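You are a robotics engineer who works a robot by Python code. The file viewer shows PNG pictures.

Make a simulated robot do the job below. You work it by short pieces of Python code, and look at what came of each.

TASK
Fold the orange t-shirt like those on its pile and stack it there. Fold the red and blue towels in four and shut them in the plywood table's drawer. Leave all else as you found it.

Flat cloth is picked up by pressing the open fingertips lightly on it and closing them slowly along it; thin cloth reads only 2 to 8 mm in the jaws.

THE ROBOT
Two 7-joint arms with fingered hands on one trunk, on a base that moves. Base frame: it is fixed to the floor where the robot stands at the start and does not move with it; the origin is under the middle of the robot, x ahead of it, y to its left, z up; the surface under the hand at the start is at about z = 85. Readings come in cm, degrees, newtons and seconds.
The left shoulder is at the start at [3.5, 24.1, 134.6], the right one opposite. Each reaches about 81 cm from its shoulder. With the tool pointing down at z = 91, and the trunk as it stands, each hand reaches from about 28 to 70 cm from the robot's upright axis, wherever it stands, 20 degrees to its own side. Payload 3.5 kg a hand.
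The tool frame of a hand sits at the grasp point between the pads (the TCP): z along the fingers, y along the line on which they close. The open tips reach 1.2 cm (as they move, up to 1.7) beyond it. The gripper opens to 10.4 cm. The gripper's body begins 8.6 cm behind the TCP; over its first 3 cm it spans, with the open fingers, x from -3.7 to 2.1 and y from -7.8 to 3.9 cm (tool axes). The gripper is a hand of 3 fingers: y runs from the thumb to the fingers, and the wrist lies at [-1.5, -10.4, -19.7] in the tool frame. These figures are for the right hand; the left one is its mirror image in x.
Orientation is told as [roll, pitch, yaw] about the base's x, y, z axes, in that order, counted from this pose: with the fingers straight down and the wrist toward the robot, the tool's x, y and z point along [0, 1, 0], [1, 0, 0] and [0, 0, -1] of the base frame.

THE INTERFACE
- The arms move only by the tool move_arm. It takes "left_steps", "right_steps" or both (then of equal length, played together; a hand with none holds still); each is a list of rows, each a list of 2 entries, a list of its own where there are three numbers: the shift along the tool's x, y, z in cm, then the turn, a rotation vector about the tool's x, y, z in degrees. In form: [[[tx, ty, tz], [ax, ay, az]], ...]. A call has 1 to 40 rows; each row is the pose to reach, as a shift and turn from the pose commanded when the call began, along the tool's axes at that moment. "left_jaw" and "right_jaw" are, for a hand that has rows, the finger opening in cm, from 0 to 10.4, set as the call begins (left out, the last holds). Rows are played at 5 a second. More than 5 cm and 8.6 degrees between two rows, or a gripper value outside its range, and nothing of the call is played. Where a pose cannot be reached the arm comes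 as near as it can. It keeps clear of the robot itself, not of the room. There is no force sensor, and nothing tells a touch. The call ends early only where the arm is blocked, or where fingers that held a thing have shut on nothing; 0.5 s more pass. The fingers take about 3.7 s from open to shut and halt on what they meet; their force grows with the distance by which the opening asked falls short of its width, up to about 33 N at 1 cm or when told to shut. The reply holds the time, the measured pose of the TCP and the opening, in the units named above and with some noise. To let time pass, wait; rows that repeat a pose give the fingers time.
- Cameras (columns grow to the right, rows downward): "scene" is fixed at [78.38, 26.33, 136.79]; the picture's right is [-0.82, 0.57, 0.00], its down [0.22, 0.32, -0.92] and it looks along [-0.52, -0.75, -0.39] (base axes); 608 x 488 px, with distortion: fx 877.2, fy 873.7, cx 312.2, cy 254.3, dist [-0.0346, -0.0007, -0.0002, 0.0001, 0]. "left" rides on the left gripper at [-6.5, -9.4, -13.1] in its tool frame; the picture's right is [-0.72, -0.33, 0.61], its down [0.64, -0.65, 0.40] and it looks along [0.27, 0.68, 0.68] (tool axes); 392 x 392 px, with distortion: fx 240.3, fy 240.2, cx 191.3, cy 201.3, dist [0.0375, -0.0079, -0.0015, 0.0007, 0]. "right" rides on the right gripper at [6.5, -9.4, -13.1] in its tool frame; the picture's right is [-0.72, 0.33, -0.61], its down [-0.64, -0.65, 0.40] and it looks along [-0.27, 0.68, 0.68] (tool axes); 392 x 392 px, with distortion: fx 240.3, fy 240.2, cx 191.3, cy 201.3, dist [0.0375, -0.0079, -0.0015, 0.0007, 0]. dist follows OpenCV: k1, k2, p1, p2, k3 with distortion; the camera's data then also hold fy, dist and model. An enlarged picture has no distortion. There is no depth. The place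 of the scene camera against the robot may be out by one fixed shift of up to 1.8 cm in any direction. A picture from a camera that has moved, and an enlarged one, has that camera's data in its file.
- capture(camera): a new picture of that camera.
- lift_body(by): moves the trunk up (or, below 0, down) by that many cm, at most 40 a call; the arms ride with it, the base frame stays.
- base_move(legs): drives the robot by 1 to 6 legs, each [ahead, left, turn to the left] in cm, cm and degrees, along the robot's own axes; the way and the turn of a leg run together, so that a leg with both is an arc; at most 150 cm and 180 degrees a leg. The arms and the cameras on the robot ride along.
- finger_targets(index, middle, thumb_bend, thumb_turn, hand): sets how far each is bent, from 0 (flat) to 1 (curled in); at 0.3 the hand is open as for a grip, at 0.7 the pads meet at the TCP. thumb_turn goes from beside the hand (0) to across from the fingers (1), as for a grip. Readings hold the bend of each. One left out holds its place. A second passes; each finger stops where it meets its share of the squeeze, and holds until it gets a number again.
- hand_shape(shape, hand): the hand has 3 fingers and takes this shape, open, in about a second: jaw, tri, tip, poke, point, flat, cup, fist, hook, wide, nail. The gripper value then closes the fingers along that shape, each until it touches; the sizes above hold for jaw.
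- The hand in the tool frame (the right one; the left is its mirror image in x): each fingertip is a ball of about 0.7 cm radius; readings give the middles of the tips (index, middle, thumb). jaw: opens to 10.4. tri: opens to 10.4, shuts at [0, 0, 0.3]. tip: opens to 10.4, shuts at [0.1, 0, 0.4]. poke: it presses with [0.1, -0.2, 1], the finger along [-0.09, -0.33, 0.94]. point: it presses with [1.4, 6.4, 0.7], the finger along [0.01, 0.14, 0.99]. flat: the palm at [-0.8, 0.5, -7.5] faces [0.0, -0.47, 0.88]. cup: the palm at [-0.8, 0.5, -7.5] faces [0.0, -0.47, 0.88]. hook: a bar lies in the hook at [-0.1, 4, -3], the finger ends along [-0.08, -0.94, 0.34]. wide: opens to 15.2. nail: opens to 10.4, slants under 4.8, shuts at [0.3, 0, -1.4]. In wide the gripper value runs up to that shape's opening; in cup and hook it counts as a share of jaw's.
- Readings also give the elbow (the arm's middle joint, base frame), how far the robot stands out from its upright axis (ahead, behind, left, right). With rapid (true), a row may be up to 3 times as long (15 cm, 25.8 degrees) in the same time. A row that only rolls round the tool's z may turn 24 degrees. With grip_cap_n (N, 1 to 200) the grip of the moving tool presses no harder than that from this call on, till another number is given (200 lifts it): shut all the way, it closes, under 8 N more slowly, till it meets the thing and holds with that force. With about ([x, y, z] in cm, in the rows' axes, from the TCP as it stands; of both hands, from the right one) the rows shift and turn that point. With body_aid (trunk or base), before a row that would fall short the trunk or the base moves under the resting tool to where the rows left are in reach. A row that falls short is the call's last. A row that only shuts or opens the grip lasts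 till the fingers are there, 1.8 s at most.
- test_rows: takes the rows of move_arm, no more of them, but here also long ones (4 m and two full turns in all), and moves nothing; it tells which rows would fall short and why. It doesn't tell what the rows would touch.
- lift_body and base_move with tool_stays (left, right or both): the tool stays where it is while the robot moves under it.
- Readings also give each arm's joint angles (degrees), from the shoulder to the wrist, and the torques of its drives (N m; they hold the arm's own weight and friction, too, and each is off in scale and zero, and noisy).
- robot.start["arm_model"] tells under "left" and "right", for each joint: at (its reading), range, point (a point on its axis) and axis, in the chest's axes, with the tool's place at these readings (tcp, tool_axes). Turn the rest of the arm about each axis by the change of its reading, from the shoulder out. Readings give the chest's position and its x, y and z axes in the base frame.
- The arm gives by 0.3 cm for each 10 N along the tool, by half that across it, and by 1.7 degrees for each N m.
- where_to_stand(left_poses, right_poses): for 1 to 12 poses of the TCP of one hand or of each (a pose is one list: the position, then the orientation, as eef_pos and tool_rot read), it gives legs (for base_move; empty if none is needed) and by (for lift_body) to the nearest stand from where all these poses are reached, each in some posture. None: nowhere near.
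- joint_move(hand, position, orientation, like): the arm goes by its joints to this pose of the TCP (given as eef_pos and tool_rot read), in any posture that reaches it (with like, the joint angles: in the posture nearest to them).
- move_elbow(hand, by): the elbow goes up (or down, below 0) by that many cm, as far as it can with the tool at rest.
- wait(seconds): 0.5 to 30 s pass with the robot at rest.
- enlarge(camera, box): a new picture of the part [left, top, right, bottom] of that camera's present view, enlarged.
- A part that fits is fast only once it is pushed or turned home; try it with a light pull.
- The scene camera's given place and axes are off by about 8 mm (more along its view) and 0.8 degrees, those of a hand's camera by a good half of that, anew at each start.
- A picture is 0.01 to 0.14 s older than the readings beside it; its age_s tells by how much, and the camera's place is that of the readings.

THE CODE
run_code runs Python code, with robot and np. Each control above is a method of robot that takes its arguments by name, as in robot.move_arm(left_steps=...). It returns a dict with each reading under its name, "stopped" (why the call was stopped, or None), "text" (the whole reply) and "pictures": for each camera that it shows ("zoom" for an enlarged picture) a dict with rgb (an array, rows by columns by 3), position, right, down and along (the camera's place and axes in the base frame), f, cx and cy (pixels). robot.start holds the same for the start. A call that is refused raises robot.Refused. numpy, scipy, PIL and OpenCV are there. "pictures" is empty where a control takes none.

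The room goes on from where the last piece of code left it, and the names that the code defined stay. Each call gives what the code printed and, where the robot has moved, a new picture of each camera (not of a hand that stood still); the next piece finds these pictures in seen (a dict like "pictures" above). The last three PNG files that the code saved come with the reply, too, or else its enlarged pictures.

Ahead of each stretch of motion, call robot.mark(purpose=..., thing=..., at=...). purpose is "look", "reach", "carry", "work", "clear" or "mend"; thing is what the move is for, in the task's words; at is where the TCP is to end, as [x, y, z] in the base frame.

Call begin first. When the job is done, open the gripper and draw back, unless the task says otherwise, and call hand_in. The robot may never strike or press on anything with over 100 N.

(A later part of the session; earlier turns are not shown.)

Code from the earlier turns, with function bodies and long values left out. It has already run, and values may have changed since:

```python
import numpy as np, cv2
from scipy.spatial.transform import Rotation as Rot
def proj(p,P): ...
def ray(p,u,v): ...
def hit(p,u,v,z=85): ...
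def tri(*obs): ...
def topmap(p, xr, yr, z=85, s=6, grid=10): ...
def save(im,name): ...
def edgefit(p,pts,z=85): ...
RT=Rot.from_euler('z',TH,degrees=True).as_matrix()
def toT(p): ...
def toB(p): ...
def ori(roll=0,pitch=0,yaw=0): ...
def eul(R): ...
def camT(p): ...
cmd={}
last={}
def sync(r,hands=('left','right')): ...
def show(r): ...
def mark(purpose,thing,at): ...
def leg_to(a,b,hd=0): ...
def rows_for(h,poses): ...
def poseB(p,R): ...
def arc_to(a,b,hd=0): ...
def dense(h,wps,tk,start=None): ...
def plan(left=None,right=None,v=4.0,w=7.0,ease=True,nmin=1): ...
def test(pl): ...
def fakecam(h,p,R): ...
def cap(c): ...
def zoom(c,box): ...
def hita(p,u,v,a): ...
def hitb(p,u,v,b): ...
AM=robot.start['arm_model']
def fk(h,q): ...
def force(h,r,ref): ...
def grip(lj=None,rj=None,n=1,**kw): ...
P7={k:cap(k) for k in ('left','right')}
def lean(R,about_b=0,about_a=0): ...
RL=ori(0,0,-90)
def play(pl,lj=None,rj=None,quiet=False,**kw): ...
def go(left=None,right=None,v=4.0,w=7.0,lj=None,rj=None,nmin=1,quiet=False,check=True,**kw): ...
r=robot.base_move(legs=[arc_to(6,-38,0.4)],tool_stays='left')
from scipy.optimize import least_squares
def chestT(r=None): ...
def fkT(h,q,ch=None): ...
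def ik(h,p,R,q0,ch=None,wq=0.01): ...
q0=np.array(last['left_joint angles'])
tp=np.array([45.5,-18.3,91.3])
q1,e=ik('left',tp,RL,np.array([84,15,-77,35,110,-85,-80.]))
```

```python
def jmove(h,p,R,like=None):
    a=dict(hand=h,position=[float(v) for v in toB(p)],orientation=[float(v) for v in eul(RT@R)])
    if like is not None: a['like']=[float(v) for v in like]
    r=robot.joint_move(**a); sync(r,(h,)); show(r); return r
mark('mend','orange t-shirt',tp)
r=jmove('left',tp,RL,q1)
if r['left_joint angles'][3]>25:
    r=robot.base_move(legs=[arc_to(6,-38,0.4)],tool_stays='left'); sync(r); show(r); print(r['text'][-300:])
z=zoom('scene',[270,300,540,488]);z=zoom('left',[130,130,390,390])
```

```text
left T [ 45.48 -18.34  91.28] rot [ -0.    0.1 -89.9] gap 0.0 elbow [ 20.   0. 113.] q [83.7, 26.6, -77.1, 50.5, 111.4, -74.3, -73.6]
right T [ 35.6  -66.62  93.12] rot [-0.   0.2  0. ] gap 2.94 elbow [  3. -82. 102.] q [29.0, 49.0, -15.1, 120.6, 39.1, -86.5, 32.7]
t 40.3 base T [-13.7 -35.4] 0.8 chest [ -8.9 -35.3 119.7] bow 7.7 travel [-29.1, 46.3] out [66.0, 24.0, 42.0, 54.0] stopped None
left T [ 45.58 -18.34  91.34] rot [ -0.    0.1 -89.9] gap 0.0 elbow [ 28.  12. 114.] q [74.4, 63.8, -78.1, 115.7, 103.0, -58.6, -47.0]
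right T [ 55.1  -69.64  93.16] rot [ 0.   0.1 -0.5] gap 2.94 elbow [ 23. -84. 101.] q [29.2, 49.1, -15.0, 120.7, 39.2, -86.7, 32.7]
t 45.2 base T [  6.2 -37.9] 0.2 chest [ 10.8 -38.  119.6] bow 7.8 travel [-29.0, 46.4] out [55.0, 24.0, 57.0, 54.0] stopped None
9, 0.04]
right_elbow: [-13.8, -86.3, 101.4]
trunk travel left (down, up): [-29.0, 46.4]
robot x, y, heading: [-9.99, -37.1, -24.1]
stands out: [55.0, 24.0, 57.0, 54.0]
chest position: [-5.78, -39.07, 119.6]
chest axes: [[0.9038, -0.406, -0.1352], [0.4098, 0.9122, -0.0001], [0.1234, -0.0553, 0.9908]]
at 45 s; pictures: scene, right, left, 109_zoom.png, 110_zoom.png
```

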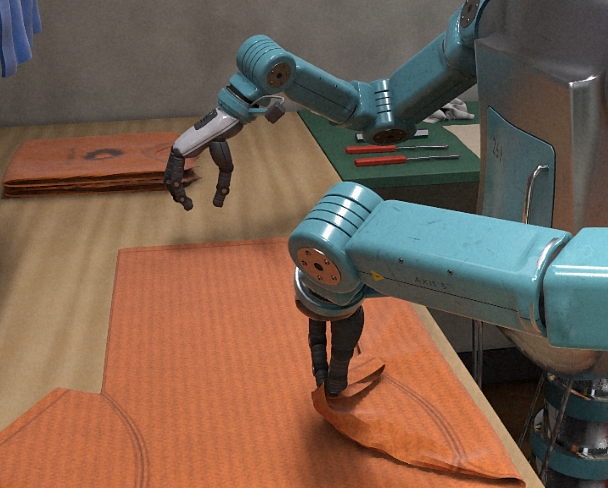

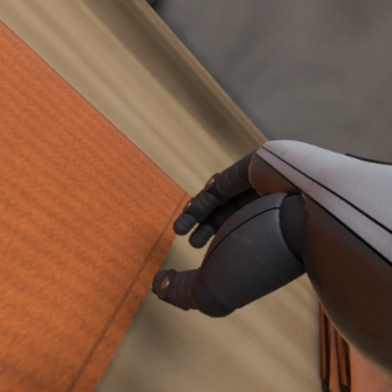

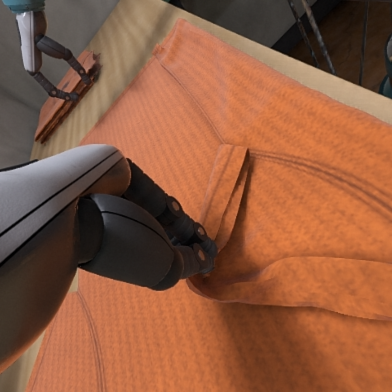

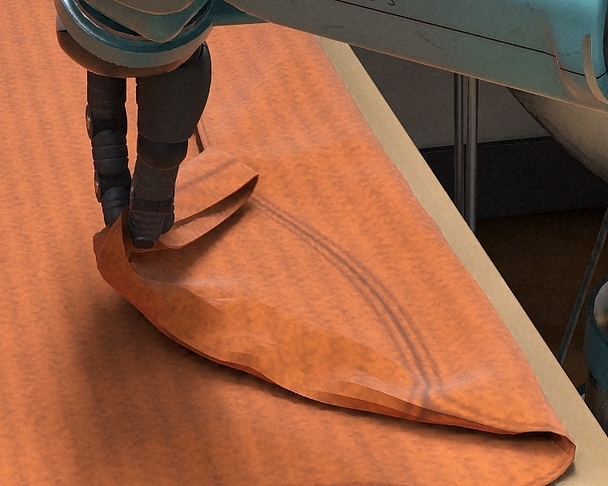

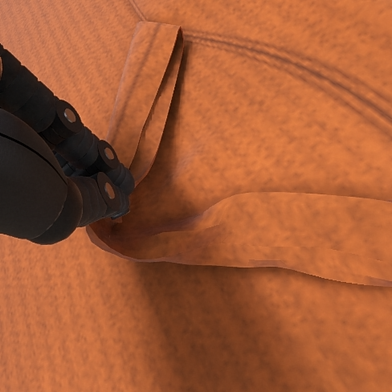

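```python
mark('mend','orange t-shirt',[51,-18,88.5])
r=go(left=[((48.5,-18.2,91),lean(RL,20)),((51,-18,88.5),lean(RL,45))],v=2)
z=zoom('scene',[230,300,540,488]);z=zoom('left',[130,130,390,390])
```

```text
left T [ 50.98 -18.04  88.55] rot [-45.1  -0.1 -90. ] gap 0.0 elbow [ 39.  -4. 109.] q [76.0, 25.1, -80.2, 39.5, 125.3, -103.9, -60.4]
right T [ 55.13 -69.66  93.15] rot [ 0.   0.1 -0.5] gap 2.94 elbow [ 23. -84. 101.] q [29.2, 49.1, -15.1, 120.8, 39.1, -86.7, 32.7]
t 47.4 base T [  6.2 -37.9] 0.2 chest [ 10.8 -38.  119.6] bow 7.8 travel [-29.0, 46.4] out [65.0, 24.0, 40.0, 54.0] stopped None
at 48 s; pictures: scene, left, 114_zoom.png, 115_zoom.png
```

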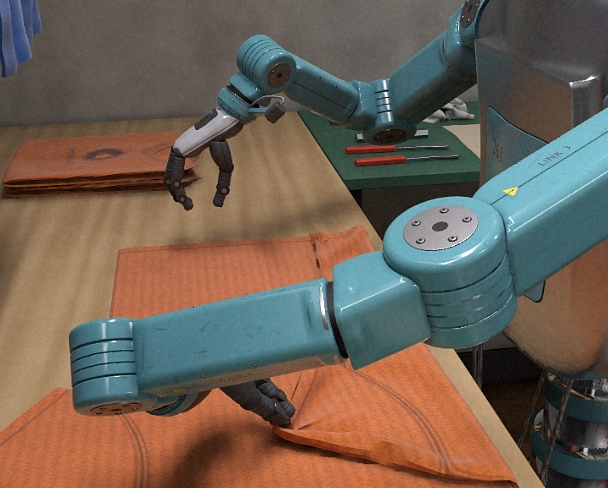

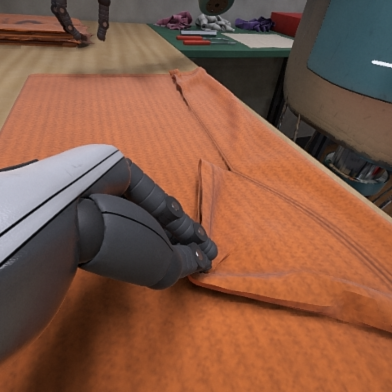

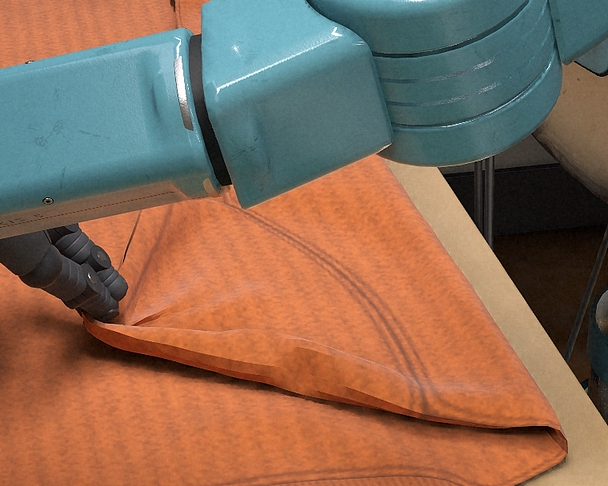

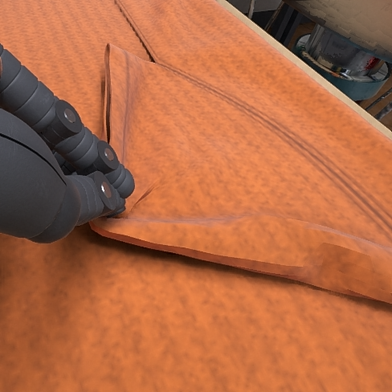

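```python
P11={k:cap(k) for k in ('left','right')}
save(topmap(P7['left'],(55,95),(-40,0),z=85.2,s=18,grid=5),'m_left.png')
save(topmap(P11['right'],(45,85),(-80,-45),z=85.2,s=18,grid=5),'m_right.png')
S11=cap('scene')
print([hit(S11,*q,85.2).round(1) for q in [(57,388),(101,393),(118,250)]])
print([hitb(S11,*q,-38).round(1) for q in [(480,200),(478,250),(500,330),(477,50)]])
```

```text
[array([ 73.2, -30.3,  85.2]), array([ 68.4, -28.4,  85.2]), array([ 67.2, -69.1,  85.2])]
[array([ 22.6, -38. , 101.3]), array([ 22.3, -38. ,  94.7]), array([ 18.4, -38. ,  83.1]), array([ 24.3, -38. , 119.3])]
at 48 s; pictures: m_left.png, m_right.png
```

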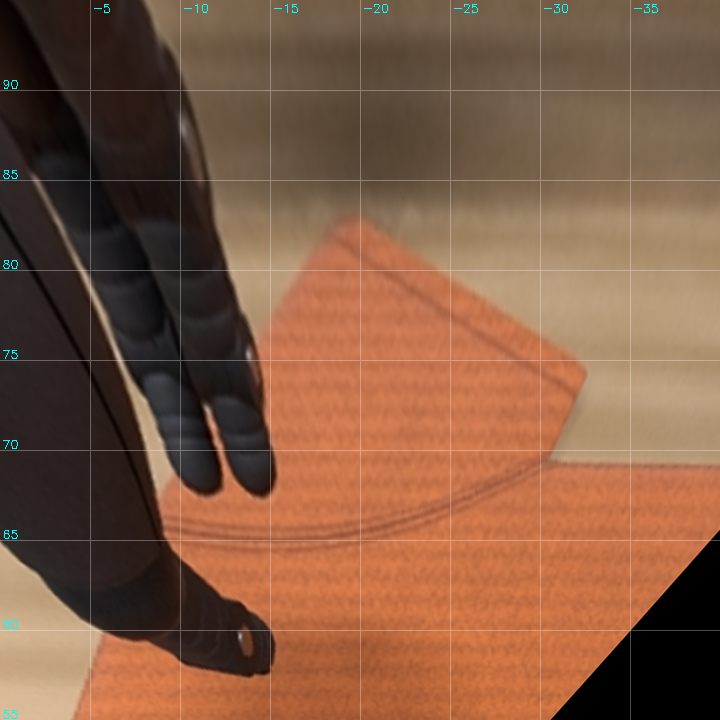

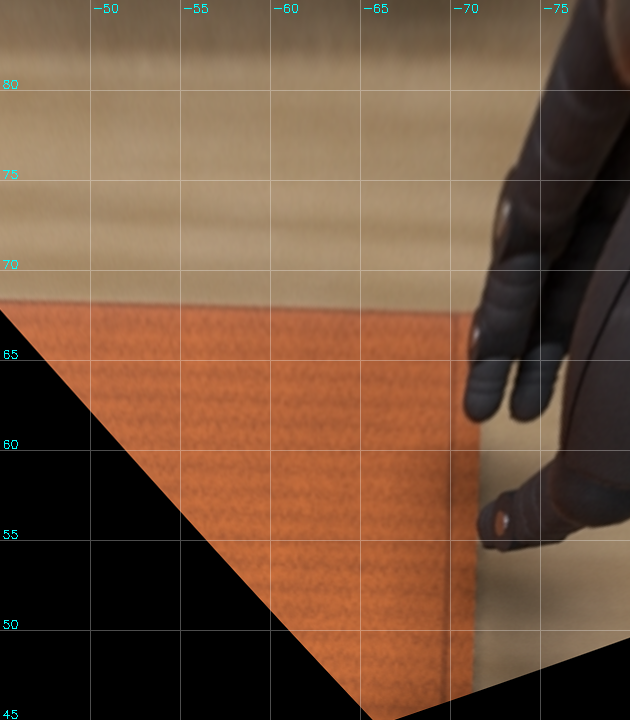

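```python
def wdist(h,p,R,ch=None):
    c,C=ch or chestT(); m=1 if h=='right' else -1
    w=np.asarray(p)+R@np.array([-1.5*m,-10.4,-19.7]); sh=c+C@np.array([2,-24.05*m,0]); return round(float(np.linalg.norm(w-sh)),1)
for yaw in (-32,-20,0):
    for pit in (0,-8): print('L',yaw,pit,wdist('left',(79.5,-18,86.2),ori(0,pit,yaw)))
for yaw in (90,75,60,45):
    print('R',yaw,wdist('right',(66.3,-68.8,86.2),ori(0,0,yaw)),wdist('right',(66.3,-68.8,86.2),lean(ori(0,0,yaw),-10)))
print(wdist('left',*cmd['left']))
```

```text
L -32 0 60.3
L -32 -8 58.6
L -20 0 59.0
L -20 -8 57.0
L 0 0 58.0
L 0 -8 55.8
R 90 59.1 55.9
R 75 56.6 53.6
R 60 53.9 51.1
R 45 51.3 48.7
56.5
at 48 s; pictures: none, as the robot has not moved
```

```python
mark('reach','orange t-shirt',[76,-17,90])
RLf=ori(0,0,-28); RRf=ori(0,0,72)
r=go(left=[((51.3,-18,89.3),lean(RL,42)),((54,-18,95),lean(RL,25)),((76,-17,98),RLf)],right=[((55.8,-69.6,93.5),ori(0,0,4)),((58,-69.4,95),ori(0,0,22)),((66,-68.8,98),RRf)],lj=2.8,rj=2.8,v=3.5,w=7.5)
if not r.get('bad'):
    r=robot.lift_body(by=-8); sync(r); show(r)
    print(wdist('left',(79.5,-18,86.2),RLf),wdist('right',(66.3,-68.8,86.2),RRf))
    P12={k:cap(k) for k in ('left','right')}
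    save(topmap(P12['left'],(60,90),(-38,-8),z=85.2,s=24,grid=5),'m_left.png')
    save(topmap(P12['right'],(45,75),(-78,-48),z=85.2,s=24,grid=5),'m_right.png')
```

```text
left T [ 76.01 -16.94  98.03] rot [  0.1   0.  -28.1] gap 2.79 elbow [ 41.  -2. 118.] q [94.5, 27.6, -86.3, 51.0, 90.0, -53.0, -6.2]
right T [ 66.03 -68.74  97.98] rot [ 0.2 -0.1 72.2] gap 2.85 elbow [ 37. -77. 110.] q [72.0, 33.3, -28.8, 54.1, 78.2, -95.3, -64.0]
t 50.8 base T [  6.1 -37.9] 0.2 chest [ 10.8 -38.  119.7] bow 7.8 travel [-29.0, 46.4] out [76.0, 24.0, 42.0, 47.0] stopped None
left T [ 76.   -17.03  90.13] rot [  0.1  -0.3 -28. ] gap 2.79 elbow [ 42.  -2. 103.] q [80.2, 27.4, -47.2, 64.7, 59.4, -71.0, -3.8]
right T [ 66.   -68.81  90.04] rot [ 0.1 -0.1 72.1] gap 2.85 elbow [ 38. -78.  99.] q [68.3, 33.4, -17.6, 66.3, 73.2, -101.0, -59.3]
t 52.4 base T [  6.1 -37.9] 0.2 chest [ 13.5 -38.  111.6] bow 12.2 travel [-21.0, 54.4] out [76.0, 24.0, 44.0, 48.0] stopped None
55.9 52.2
at 52 s; pictures: scene, right, left, m_left.png, m_right.png
```

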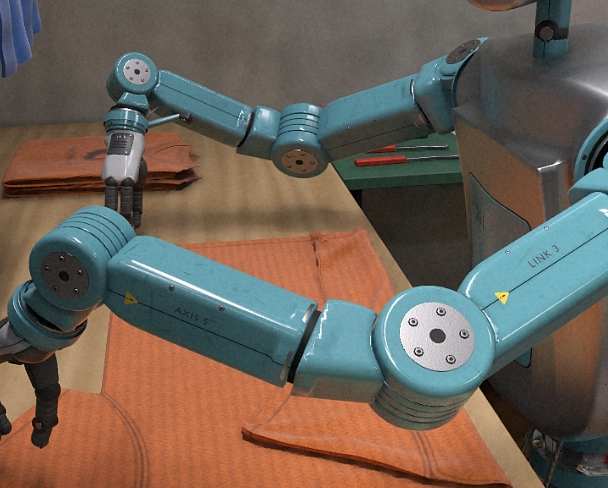

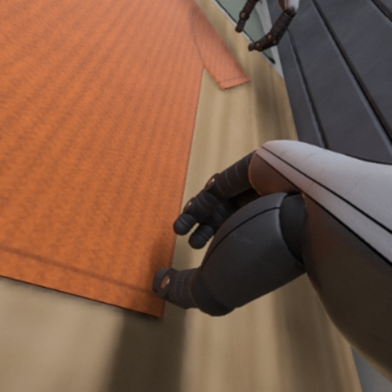

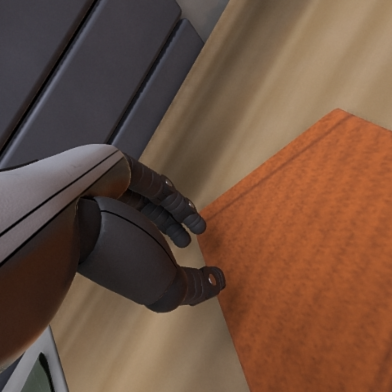

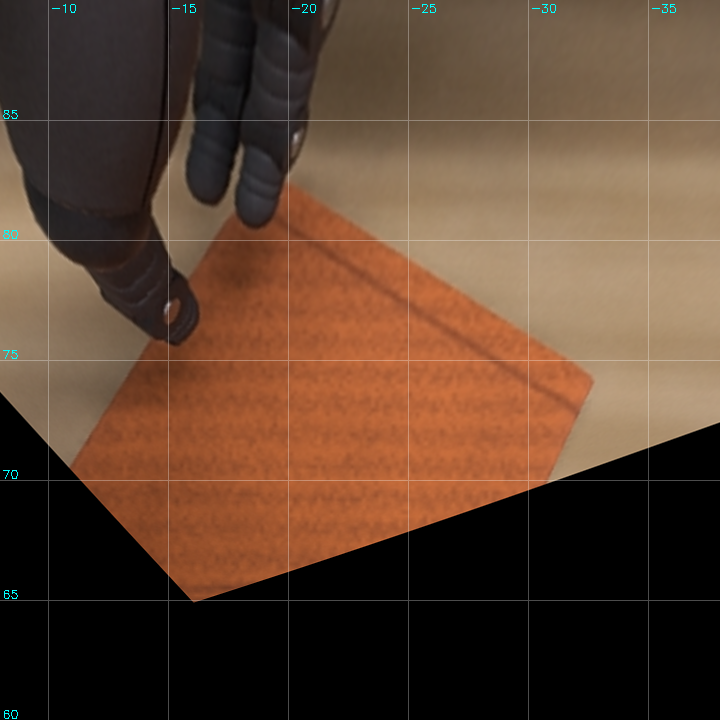

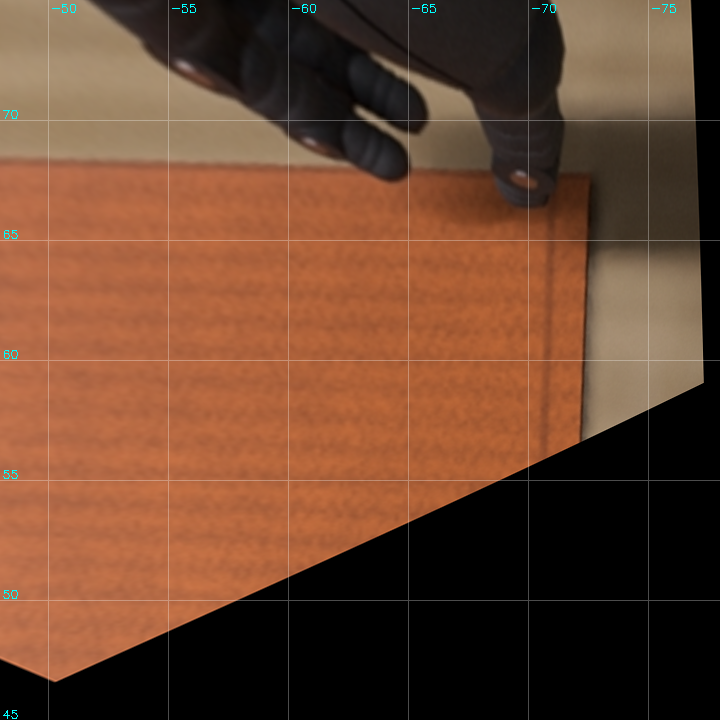

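```python
ref=dict(last)
RLf=ori(0,0,-33); RRf=ori(0,0,87)
mark('reach','orange t-shirt',[79.1,-18.8,86.2])
r=go(left=[((79.1,-18.8,88),RLf),((79.1,-18.8,86.2),RLf)],right=[((66.5,-69.5,88),RRf),((66.5,-69.5,86.2),RRf)],v=1.3)
for h in ('left','right'): print(force(h,r,ref))
z=zoom('left',[130,150,330,370]);z=zoom('right',[80,150,280,370])
```

```text
left T [ 79.15 -18.8   86.32] rot [ -0.2   0.1 -32.8] gap 2.79 elbow [ 44.  -7. 103.] q [83.1, 17.4, -47.1, 42.6, 62.3, -64.2, -19.8]
right T [ 66.47 -69.5   86.25] rot [ 0.1  0.2 87. ] gap 2.85 elbow [ 40. -76. 101.] q [73.7, 29.9, -22.5, 48.7, 73.2, -103.5, -81.8]
t 54.0 base T [  6.2 -37.9] 0.2 chest [ 13.5 -38.  111.6] bow 12.1 travel [-21.0, 54.4] out [79.0, 24.0, 38.0, 47.0] stopped None
(array([0.9, 1.3, 3.1]), array([-1.7 , -1.03, -1.72, -0.64,  0.11, -0.51, -0.01]))
(array([ 0.5, -1.4,  0.3]), array([ 0.25, -0.91, -0.94, -0.22, -0.13, -0.27, -0.01]))
at 54 s; pictures: scene, right, left, 128_zoom.png, 129_zoom.png
```

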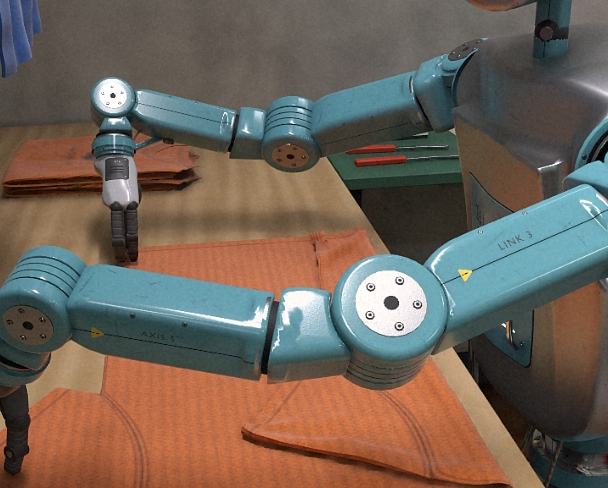

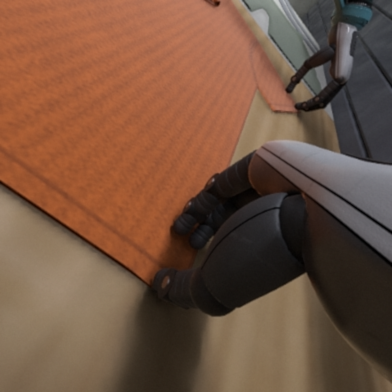

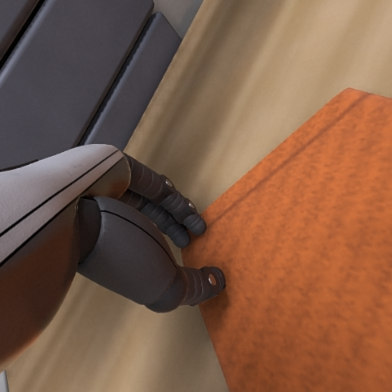

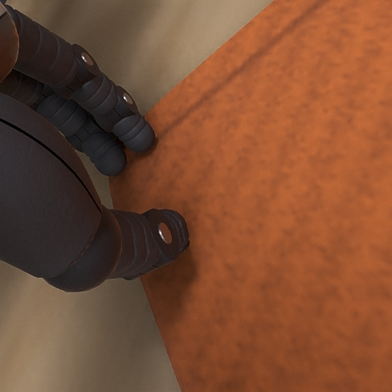

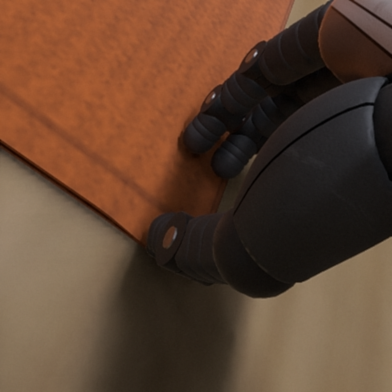

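```python
mark('work','orange t-shirt',[76,-17.9,90])
pL=cmd['left'][0]-1.4*RLf[:,1]+[0,0,-0.05]; pR=cmd['right'][0]+1.4*RRf[:,1]+[0,0,-0.15]
pl={'left':[(cmd['left'][0]+(pL-cmd['left'][0])*min(1,s_),RLf) for s_ in (0.2,0.4,0.6,0.8,1,1,1)],'right':[(cmd['right'][0]+(pR-cmd['right'][0])*min(1,s_),RRf) for s_ in (0.2,0.4,0.6,0.8,1,1,1)]}
r=play(pl,0,0)
print(r['left_fingertips'],r['right_fingertips'])
r=go(left=[(pL+[-0.8,0,4.5],None)],right=[(pR+[-0.6,0,3],None)],v=1.5)
z=zoom('left',[130,100,392,362]);z=zoom('right',[20,110,280,370])
```

```text
left T [ 77.92 -18.07  86.34] rot [ -0.2   0.1 -32.8] gap 0.0 elbow [ 43.  -5. 102.] q [80.6, 21.0, -46.8, 50.1, 61.9, -65.8, -16.7]
right T [ 66.56 -68.05  86.33] rot [ 0.   0.3 87.1] gap 0.0 elbow [ 40. -76. 100.] q [73.0, 28.9, -22.5, 50.9, 73.1, -103.1, -79.6]
t 55.8 base T [  6.1 -37.9] 0.2 chest [ 13.5 -38.  111.6] bow 12.1 travel [-21.0, 54.4] out [77.0, 24.0, 40.0, 46.0] stopped None
[[-0.69, 0.32, 0.42], [1.08, 0.21, 0.37], [0.0, -0.87, 0.39]] [[0.6, 0.18, 0.41], [-0.95, 0.31, 0.47], [0.02, -1.18, 0.49]]
left T [ 77.14 -17.97  90.53] rot [ -0.3   0.4 -32.7] gap 0.0 elbow [ 43.  -4. 104.] q [83.0, 23.1, -46.0, 55.9, 61.8, -71.6, -12.7]
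right T [ 66.01 -68.09  89.  ] rot [ 0.2  0.2 87. ] gap 0.0 elbow [ 40. -76. 101.] q [73.8, 30.0, -21.4, 55.0, 74.2, -106.2, -75.6]
t 57.6 base T [  6.2 -37.9] 0.2 chest [ 13.6 -38.  111.6] bow 12.2 travel [-21.0, 54.4] out [76.0, 24.0, 41.0, 46.0] stopped None
at 58 s; pictures: scene, right, left, 134_zoom.png, 135_zoom.png
```

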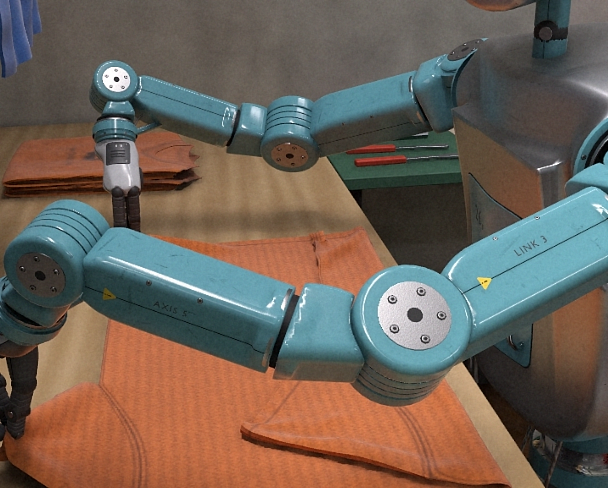

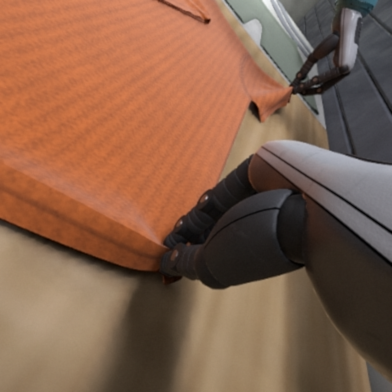

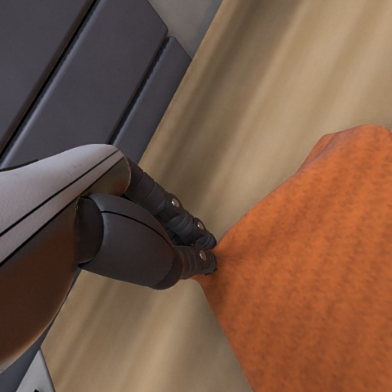

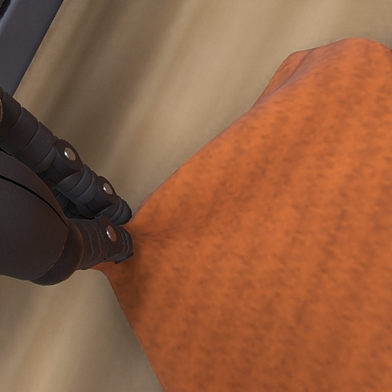

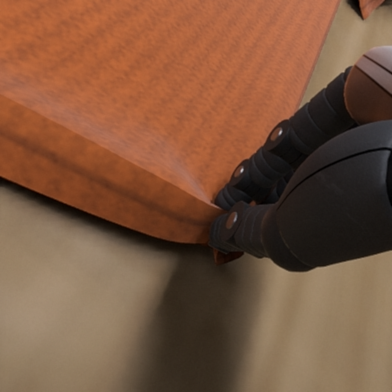

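```python
def arcpts(ca,r,b,angs,z0=85.8,k=1.0): return [np.array([ca+r*np.cos(np.radians(t)),b,z0+k*r*np.sin(np.radians(t))]) for t in angs]
A1=[40,65,90]; A2=[115,140,160]
Lw=[(p,ori(0,0,y)) for p,y in zip(arcpts(57.7,20,-18,A1,k=0.97),(-48,-68,-90))]
Rw=[(p,lean(RRf,l)) for p,l in zip(arcpts(56.5,10.1,-68.1,A1,k=1.05),(-4,-9,-14))]
Lw2=[(p,ori(0,0,y)) for p,y in zip(arcpts(57.7,19.8,-18,A2,k=0.95),(-108,-124,-135))]+[((38.3,-18,88.3),ori(0,0,-140))]
Rw2=[(p,lean(RRf,l)) for p,l in zip(arcpts(56.5,9.9,-68.1,A2,k=1.05),(-20,-27,-32))]+[((47,-68.1,87.6),lean(RRf,-35))]
print(test(plan(left=Lw+Lw2,right=Rw+Rw2,v=3)))
mark('work','orange t-shirt',Lw2[-1][0])
r=go(left=Lw,right=Rw,v=3)
```

```text
every row is in reach
left fingertips at the last pose, as now bent (base frame): [[27.0, -31.6, 87.9], [27.7, -33.1, 88.0], [28.3, -31.9, 88.0]]
right fingertips at the last pose, as now bent (base frame): [[14.8, -80.9, 86.9], [16.0, -81.8, 87.7], [14.6, -82.2, 87.1]]
left T [ 57.77 -17.97 105.17] rot [ -0.3   0.  -90.2] gap 0.0 elbow [ 40.   4. 108.] q [90.4, 39.3, -42.7, 85.6, 104.6, -102.3, -39.8]
right T [ 56.51 -68.09  96.36] rot [-13.7  -0.4  87. ] gap 0.0 elbow [ 31. -86. 100.] q [57.6, 53.6, -16.8, 102.2, 95.0, -95.4, -56.4]
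t 60.4 base T [  6.2 -37.9] 0.2 chest [ 13.6 -38.  111.6] bow 12.2 travel [-21.0, 54.4] out [58.0, 24.0, 49.0, 55.0] stopped None
at 61 s; pictures: scene, right, left
```

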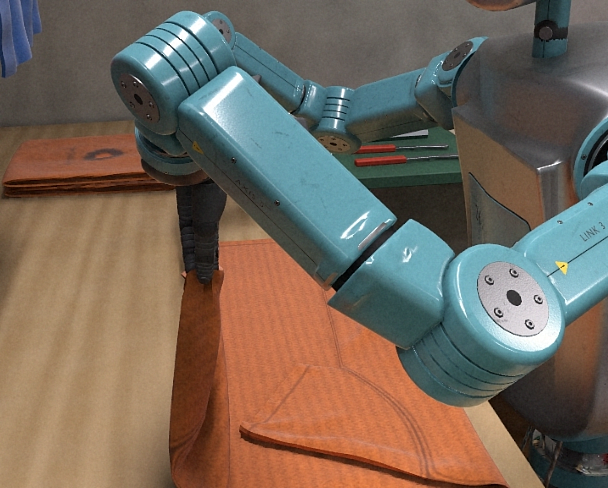

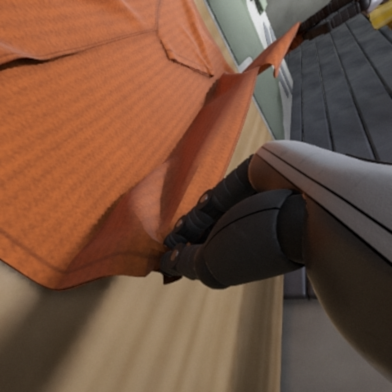

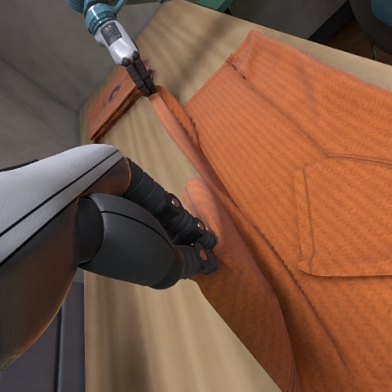

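```python
r=go(left=Lw2,right=Rw2,v=2.8)
S13=cap('scene'); P13={k:cap(k) for k in ('left','right')}
save(topmap(S13,(20,70),(-85,10),z=85.8,s=10,grid=5),'m_scene.png')
save(topmap(P13['left'],(20,70),(-85,10),z=85.8,s=10,grid=5),'m_left.png')
save(topmap(P13['right'],(20,70),(-85,10),z=85.8,s=10,grid=5),'m_right.png')
```

```text
left T [ 38.32 -17.99  88.33] rot [-3.000e-01 -1.000e-01 -1.401e+02] gap 0.0 elbow [ 32.   9. 100.] q [61.5, 53.6, -48.0, 124.5, 111.8, -99.3, -71.2]
right T [ 47.05 -68.04  87.59] rot [-35.1  -1.3  87.6] gap 0.0 elbow [ 12. -85.  92.] q [-5.4, 48.2, 25.9, 135.1, 84.5, -73.6, -75.0]
t 63.7 base T [  6.2 -37.9] 0.2 chest [ 13.5 -38.  111.7] bow 12.1 travel [-21.0, 54.4] out [47.0, 24.0, 54.0, 55.0] stopped None
at 64 s; pictures: scene, right, left, m_scene.png, m_left.png, m_right.png
```

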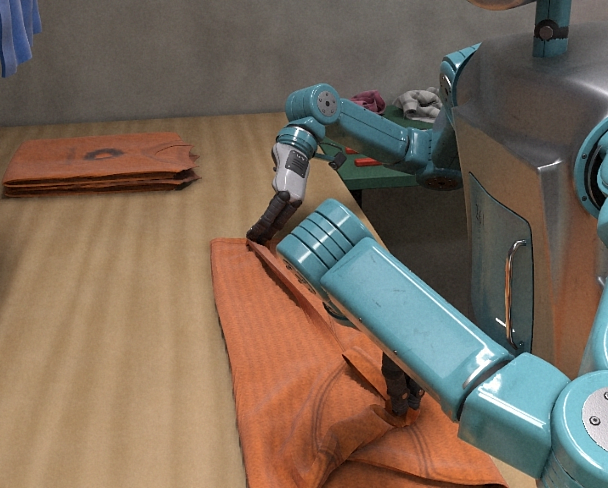

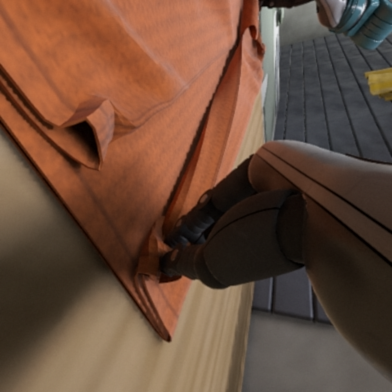

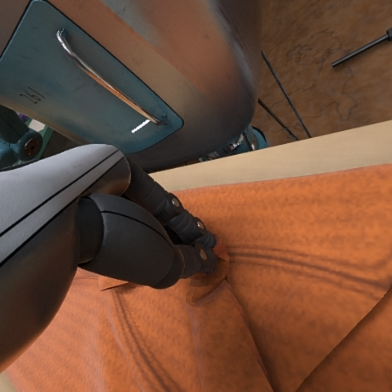

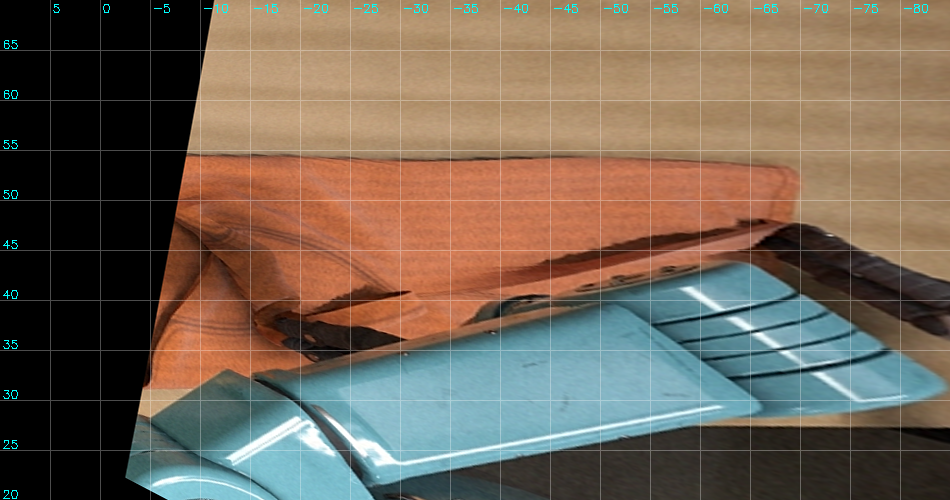

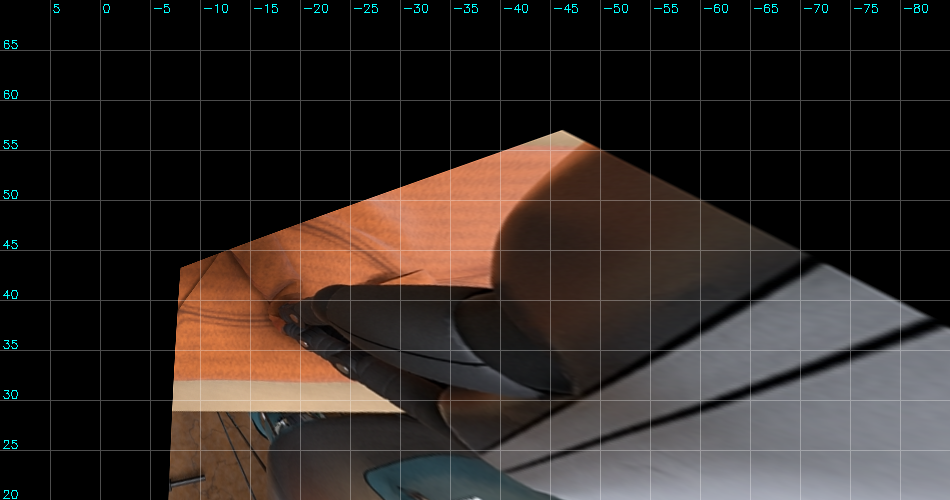

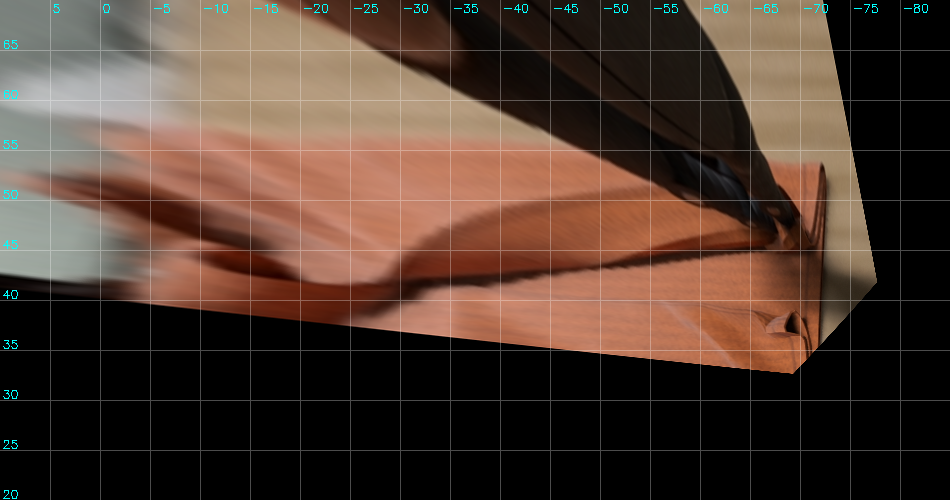

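```python
mark('mend','orange t-shirt',[59.5,-18,104])
Lw=[((48,-18,97),ori(0,0,-115)),((59.8,-18,103.8),ori(0,0,-90))]
Rw=[((51.5,-68.1,92.5),lean(RRf,-24)),((58.3,-68.1,95.2),lean(RRf,-12))]
r=go(left=Lw,right=Rw,v=3)
S14=cap('scene'); P14={k:cap(k) for k in ('left','right')}
save(topmap(S14,(20,70),(-85,10),z=85.6,s=10,grid=5),'m_scene.png')
save(topmap(P14['left'],(20,70),(-85,10),z=85.6,s=10,grid=5),'m_left.png')
save(topmap(P14['right'],(20,70),(-85,10),z=85.6,s=10,grid=5),'m_right.png')
```

```text
left T [ 59.96 -17.95 103.75] rot [ -0.3   0.3 -89.9] gap 0.0 elbow [ 40.   3. 108.] q [91.1, 37.6, -45.5, 80.0, 102.8, -101.0, -44.2]
right T [ 58.29 -68.04  95.11] rot [-12.1  -0.3  87. ] gap 0.0 elbow [ 32. -85. 100.] q [60.2, 51.0, -20.3, 96.5, 93.2, -95.8, -59.0]
t 66.6 base T [  6.2 -37.9] 0.2 chest [ 13.5 -38.  111.7] bow 12.1 travel [-21.0, 54.4] out [61.0, 24.0, 48.0, 54.0] stopped None
at 67 s; pictures: scene, right, left, m_scene.png, m_left.png, m_right.png
```

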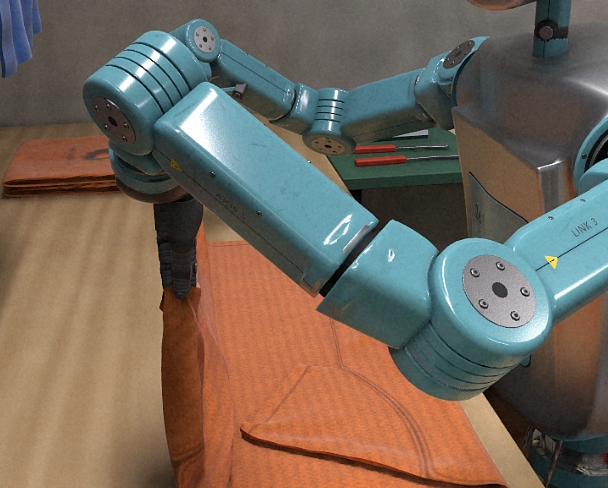

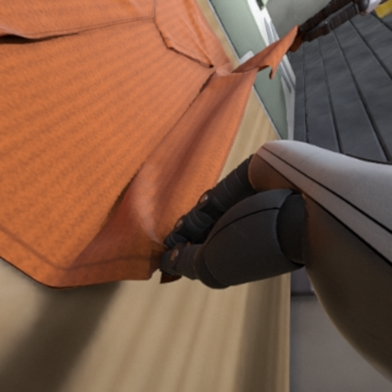

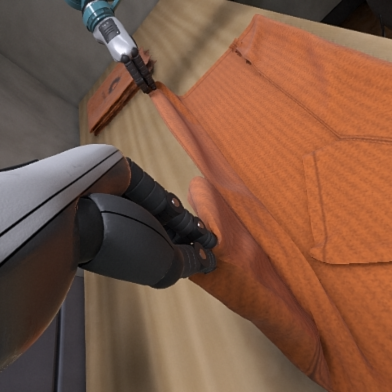

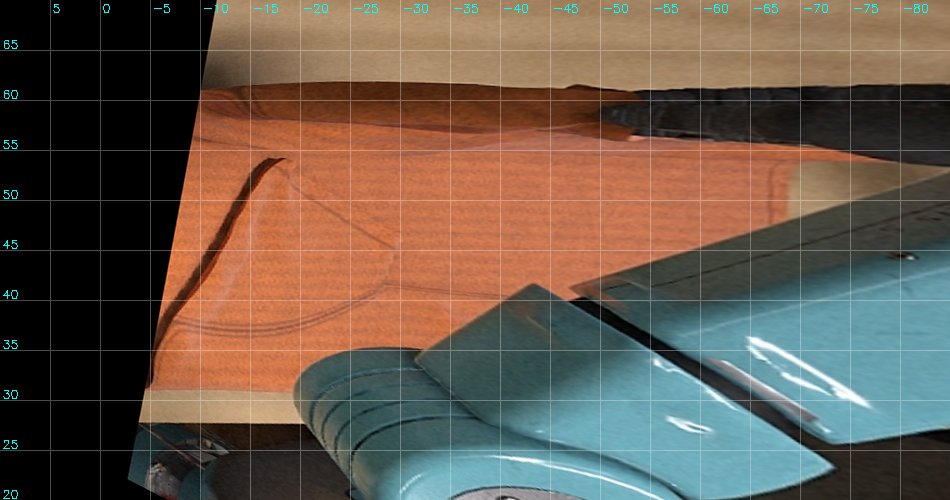

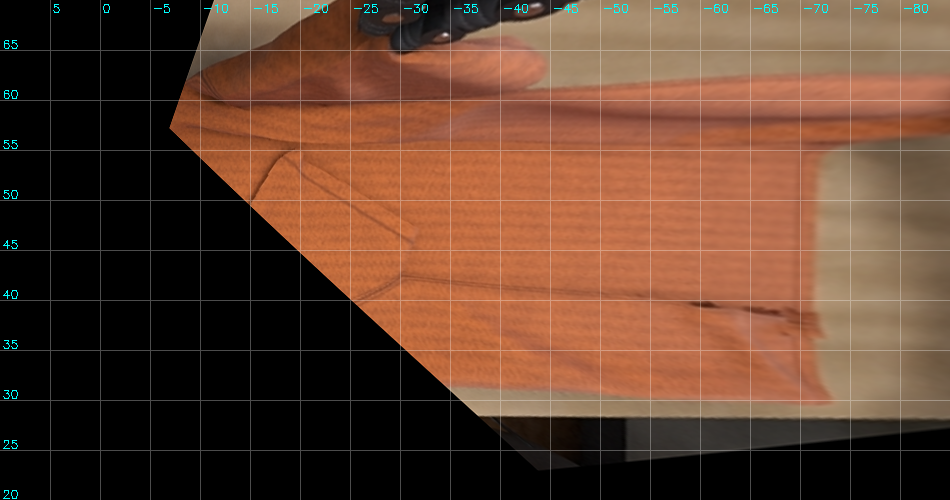

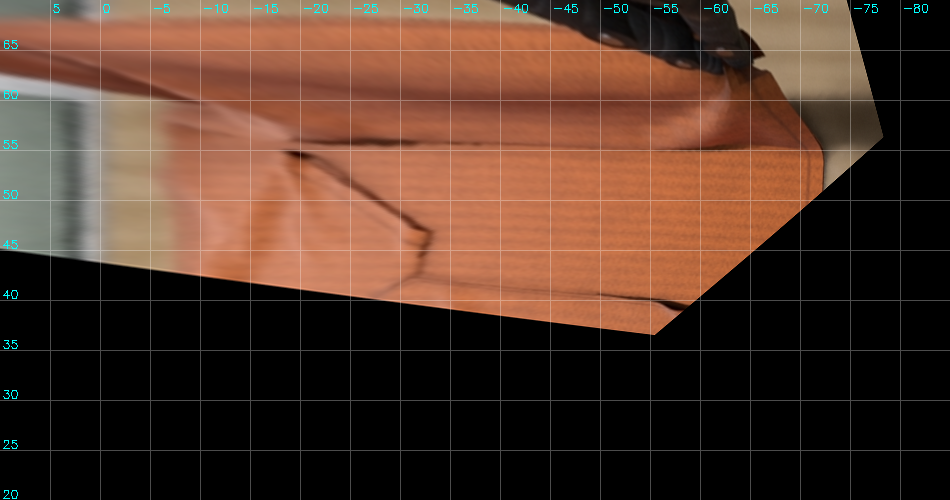

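```python
mark('mend','orange t-shirt',[40.5,-18,88.6])
Lw=[((58.8,-18,100.5),ori(0,0,-95)),((53,-18,96.3),ori(0,0,-108)),((46.5,-18,91.5),ori(0,0,-123)),((41,-18,88.6),ori(0,0,-135))]
Rw=[((57.8,-68.1,92.8),lean(RRf,-15)),((55,-68.1,90.8),lean(RRf,-22)),((51.8,-68.1,88.8),lean(RRf,-29)),((49,-68.1,87.7),lean(RRf,-35))]
r=go(left=Lw,right=Rw,v=2.2)
S15=cap('scene'); P15={k:cap(k) for k in ('left','right')}
save(topmap(S15,(20,70),(-85,10),z=85.8,s=10,grid=5),'m_scene.png')
z=zoom('scene',[160,200,520,488]);save(z['rgb'],'z.png')
save(topmap(P15['right'],(20,70),(-85,10),z=85.8,s=10,grid=5),'m_right.png')
```

```text
left T [ 40.99 -17.94  88.63] rot [  -0.3   -0.2 -134.8] gap 0.0 elbow [ 32.   9. 100.] q [64.0, 52.9, -48.5, 119.4, 111.6, -98.4, -70.1]
right T [ 49.07 -68.07  87.67] rot [-35.1  -1.7  87.5] gap 0.0 elbow [ 14. -88.  96.] q [-5.2, 57.6, 21.1, 131.7, 87.3, -64.0, -73.6]
t 70.5 base T [  6.2 -37.9] 0.2 chest [ 13.6 -38.  111.5] bow 12.2 travel [-21.0, 54.4] out [50.0, 24.0, 54.0, 58.0] stopped None
at 71 s; pictures: scene, right, left, m_scene.png, z.png, m_right.png
```

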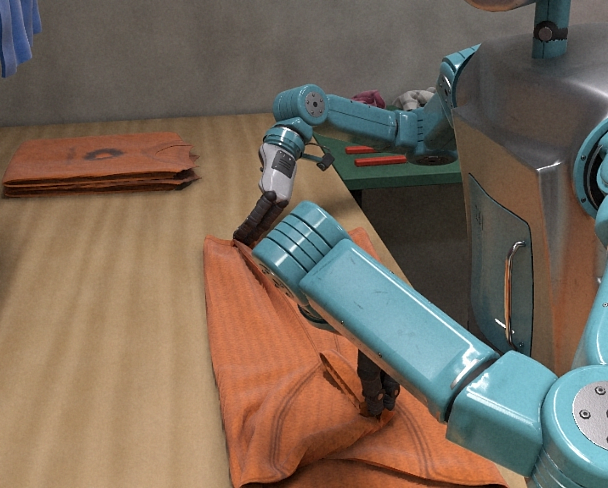

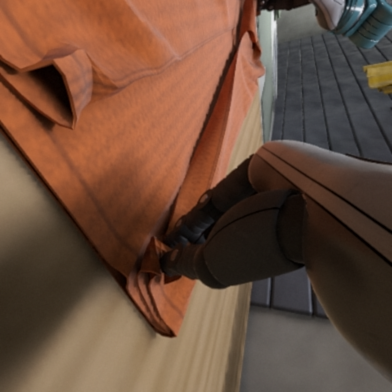

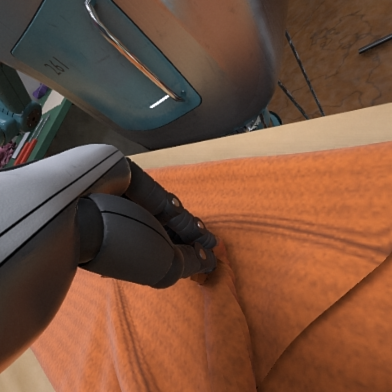

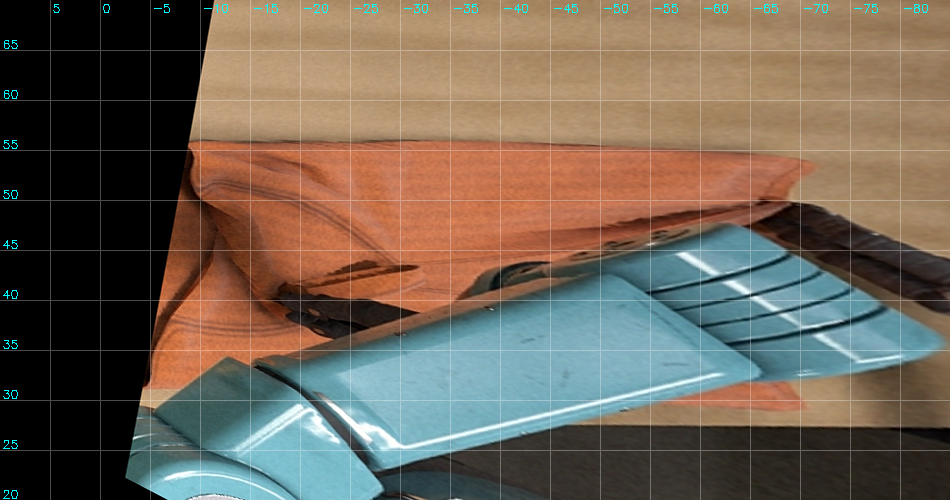

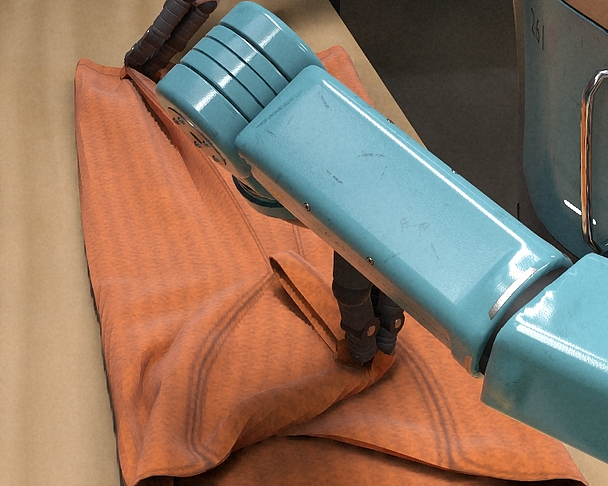

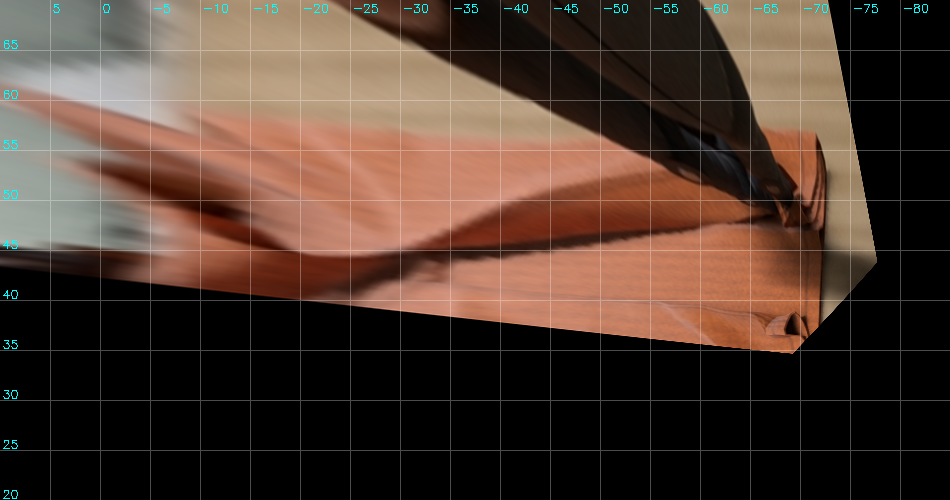

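```python
mark('work','orange t-shirt',[37,-18.2,88.2])
r=go(left=[((37,-18.2,88.2),ori(0,0,-142))],right=[((44.6,-68.3,87.3),lean(RRf,-35))],v=1.2)
S16=cap('scene'); P16={k:cap(k) for k in ('left','right')}
save(topmap(S16,(20,70),(-85,10),z=85.8,s=10,grid=5),'m_scene.png')
z=zoom('scene',[160,200,520,488]);save(z['rgb'],'z.png')
```

```text
left T [ 37.04 -18.21  88.27] rot [  -0.4   -0.3 -141.9] gap 0.0 elbow [ 31.   9. 100.] q [61.7, 54.2, -48.9, 127.1, 112.5, -98.6, -70.8]
right T [ 44.62 -68.25  87.23] rot [-35.1  -1.7  87.5] gap 0.0 elbow [  9. -86.  94.] q [-17.1, 50.4, 33.2, 138.7, 87.9, -67.9, -76.5]
t 72.2 base T [  6.2 -37.9] 0.2 chest [ 13.6 -38.  111.5] bow 12.2 travel [-21.0, 54.4] out [46.0, 24.0, 54.0, 56.0] stopped None
at 73 s; pictures: scene, right, left, m_scene.png, z.png
```

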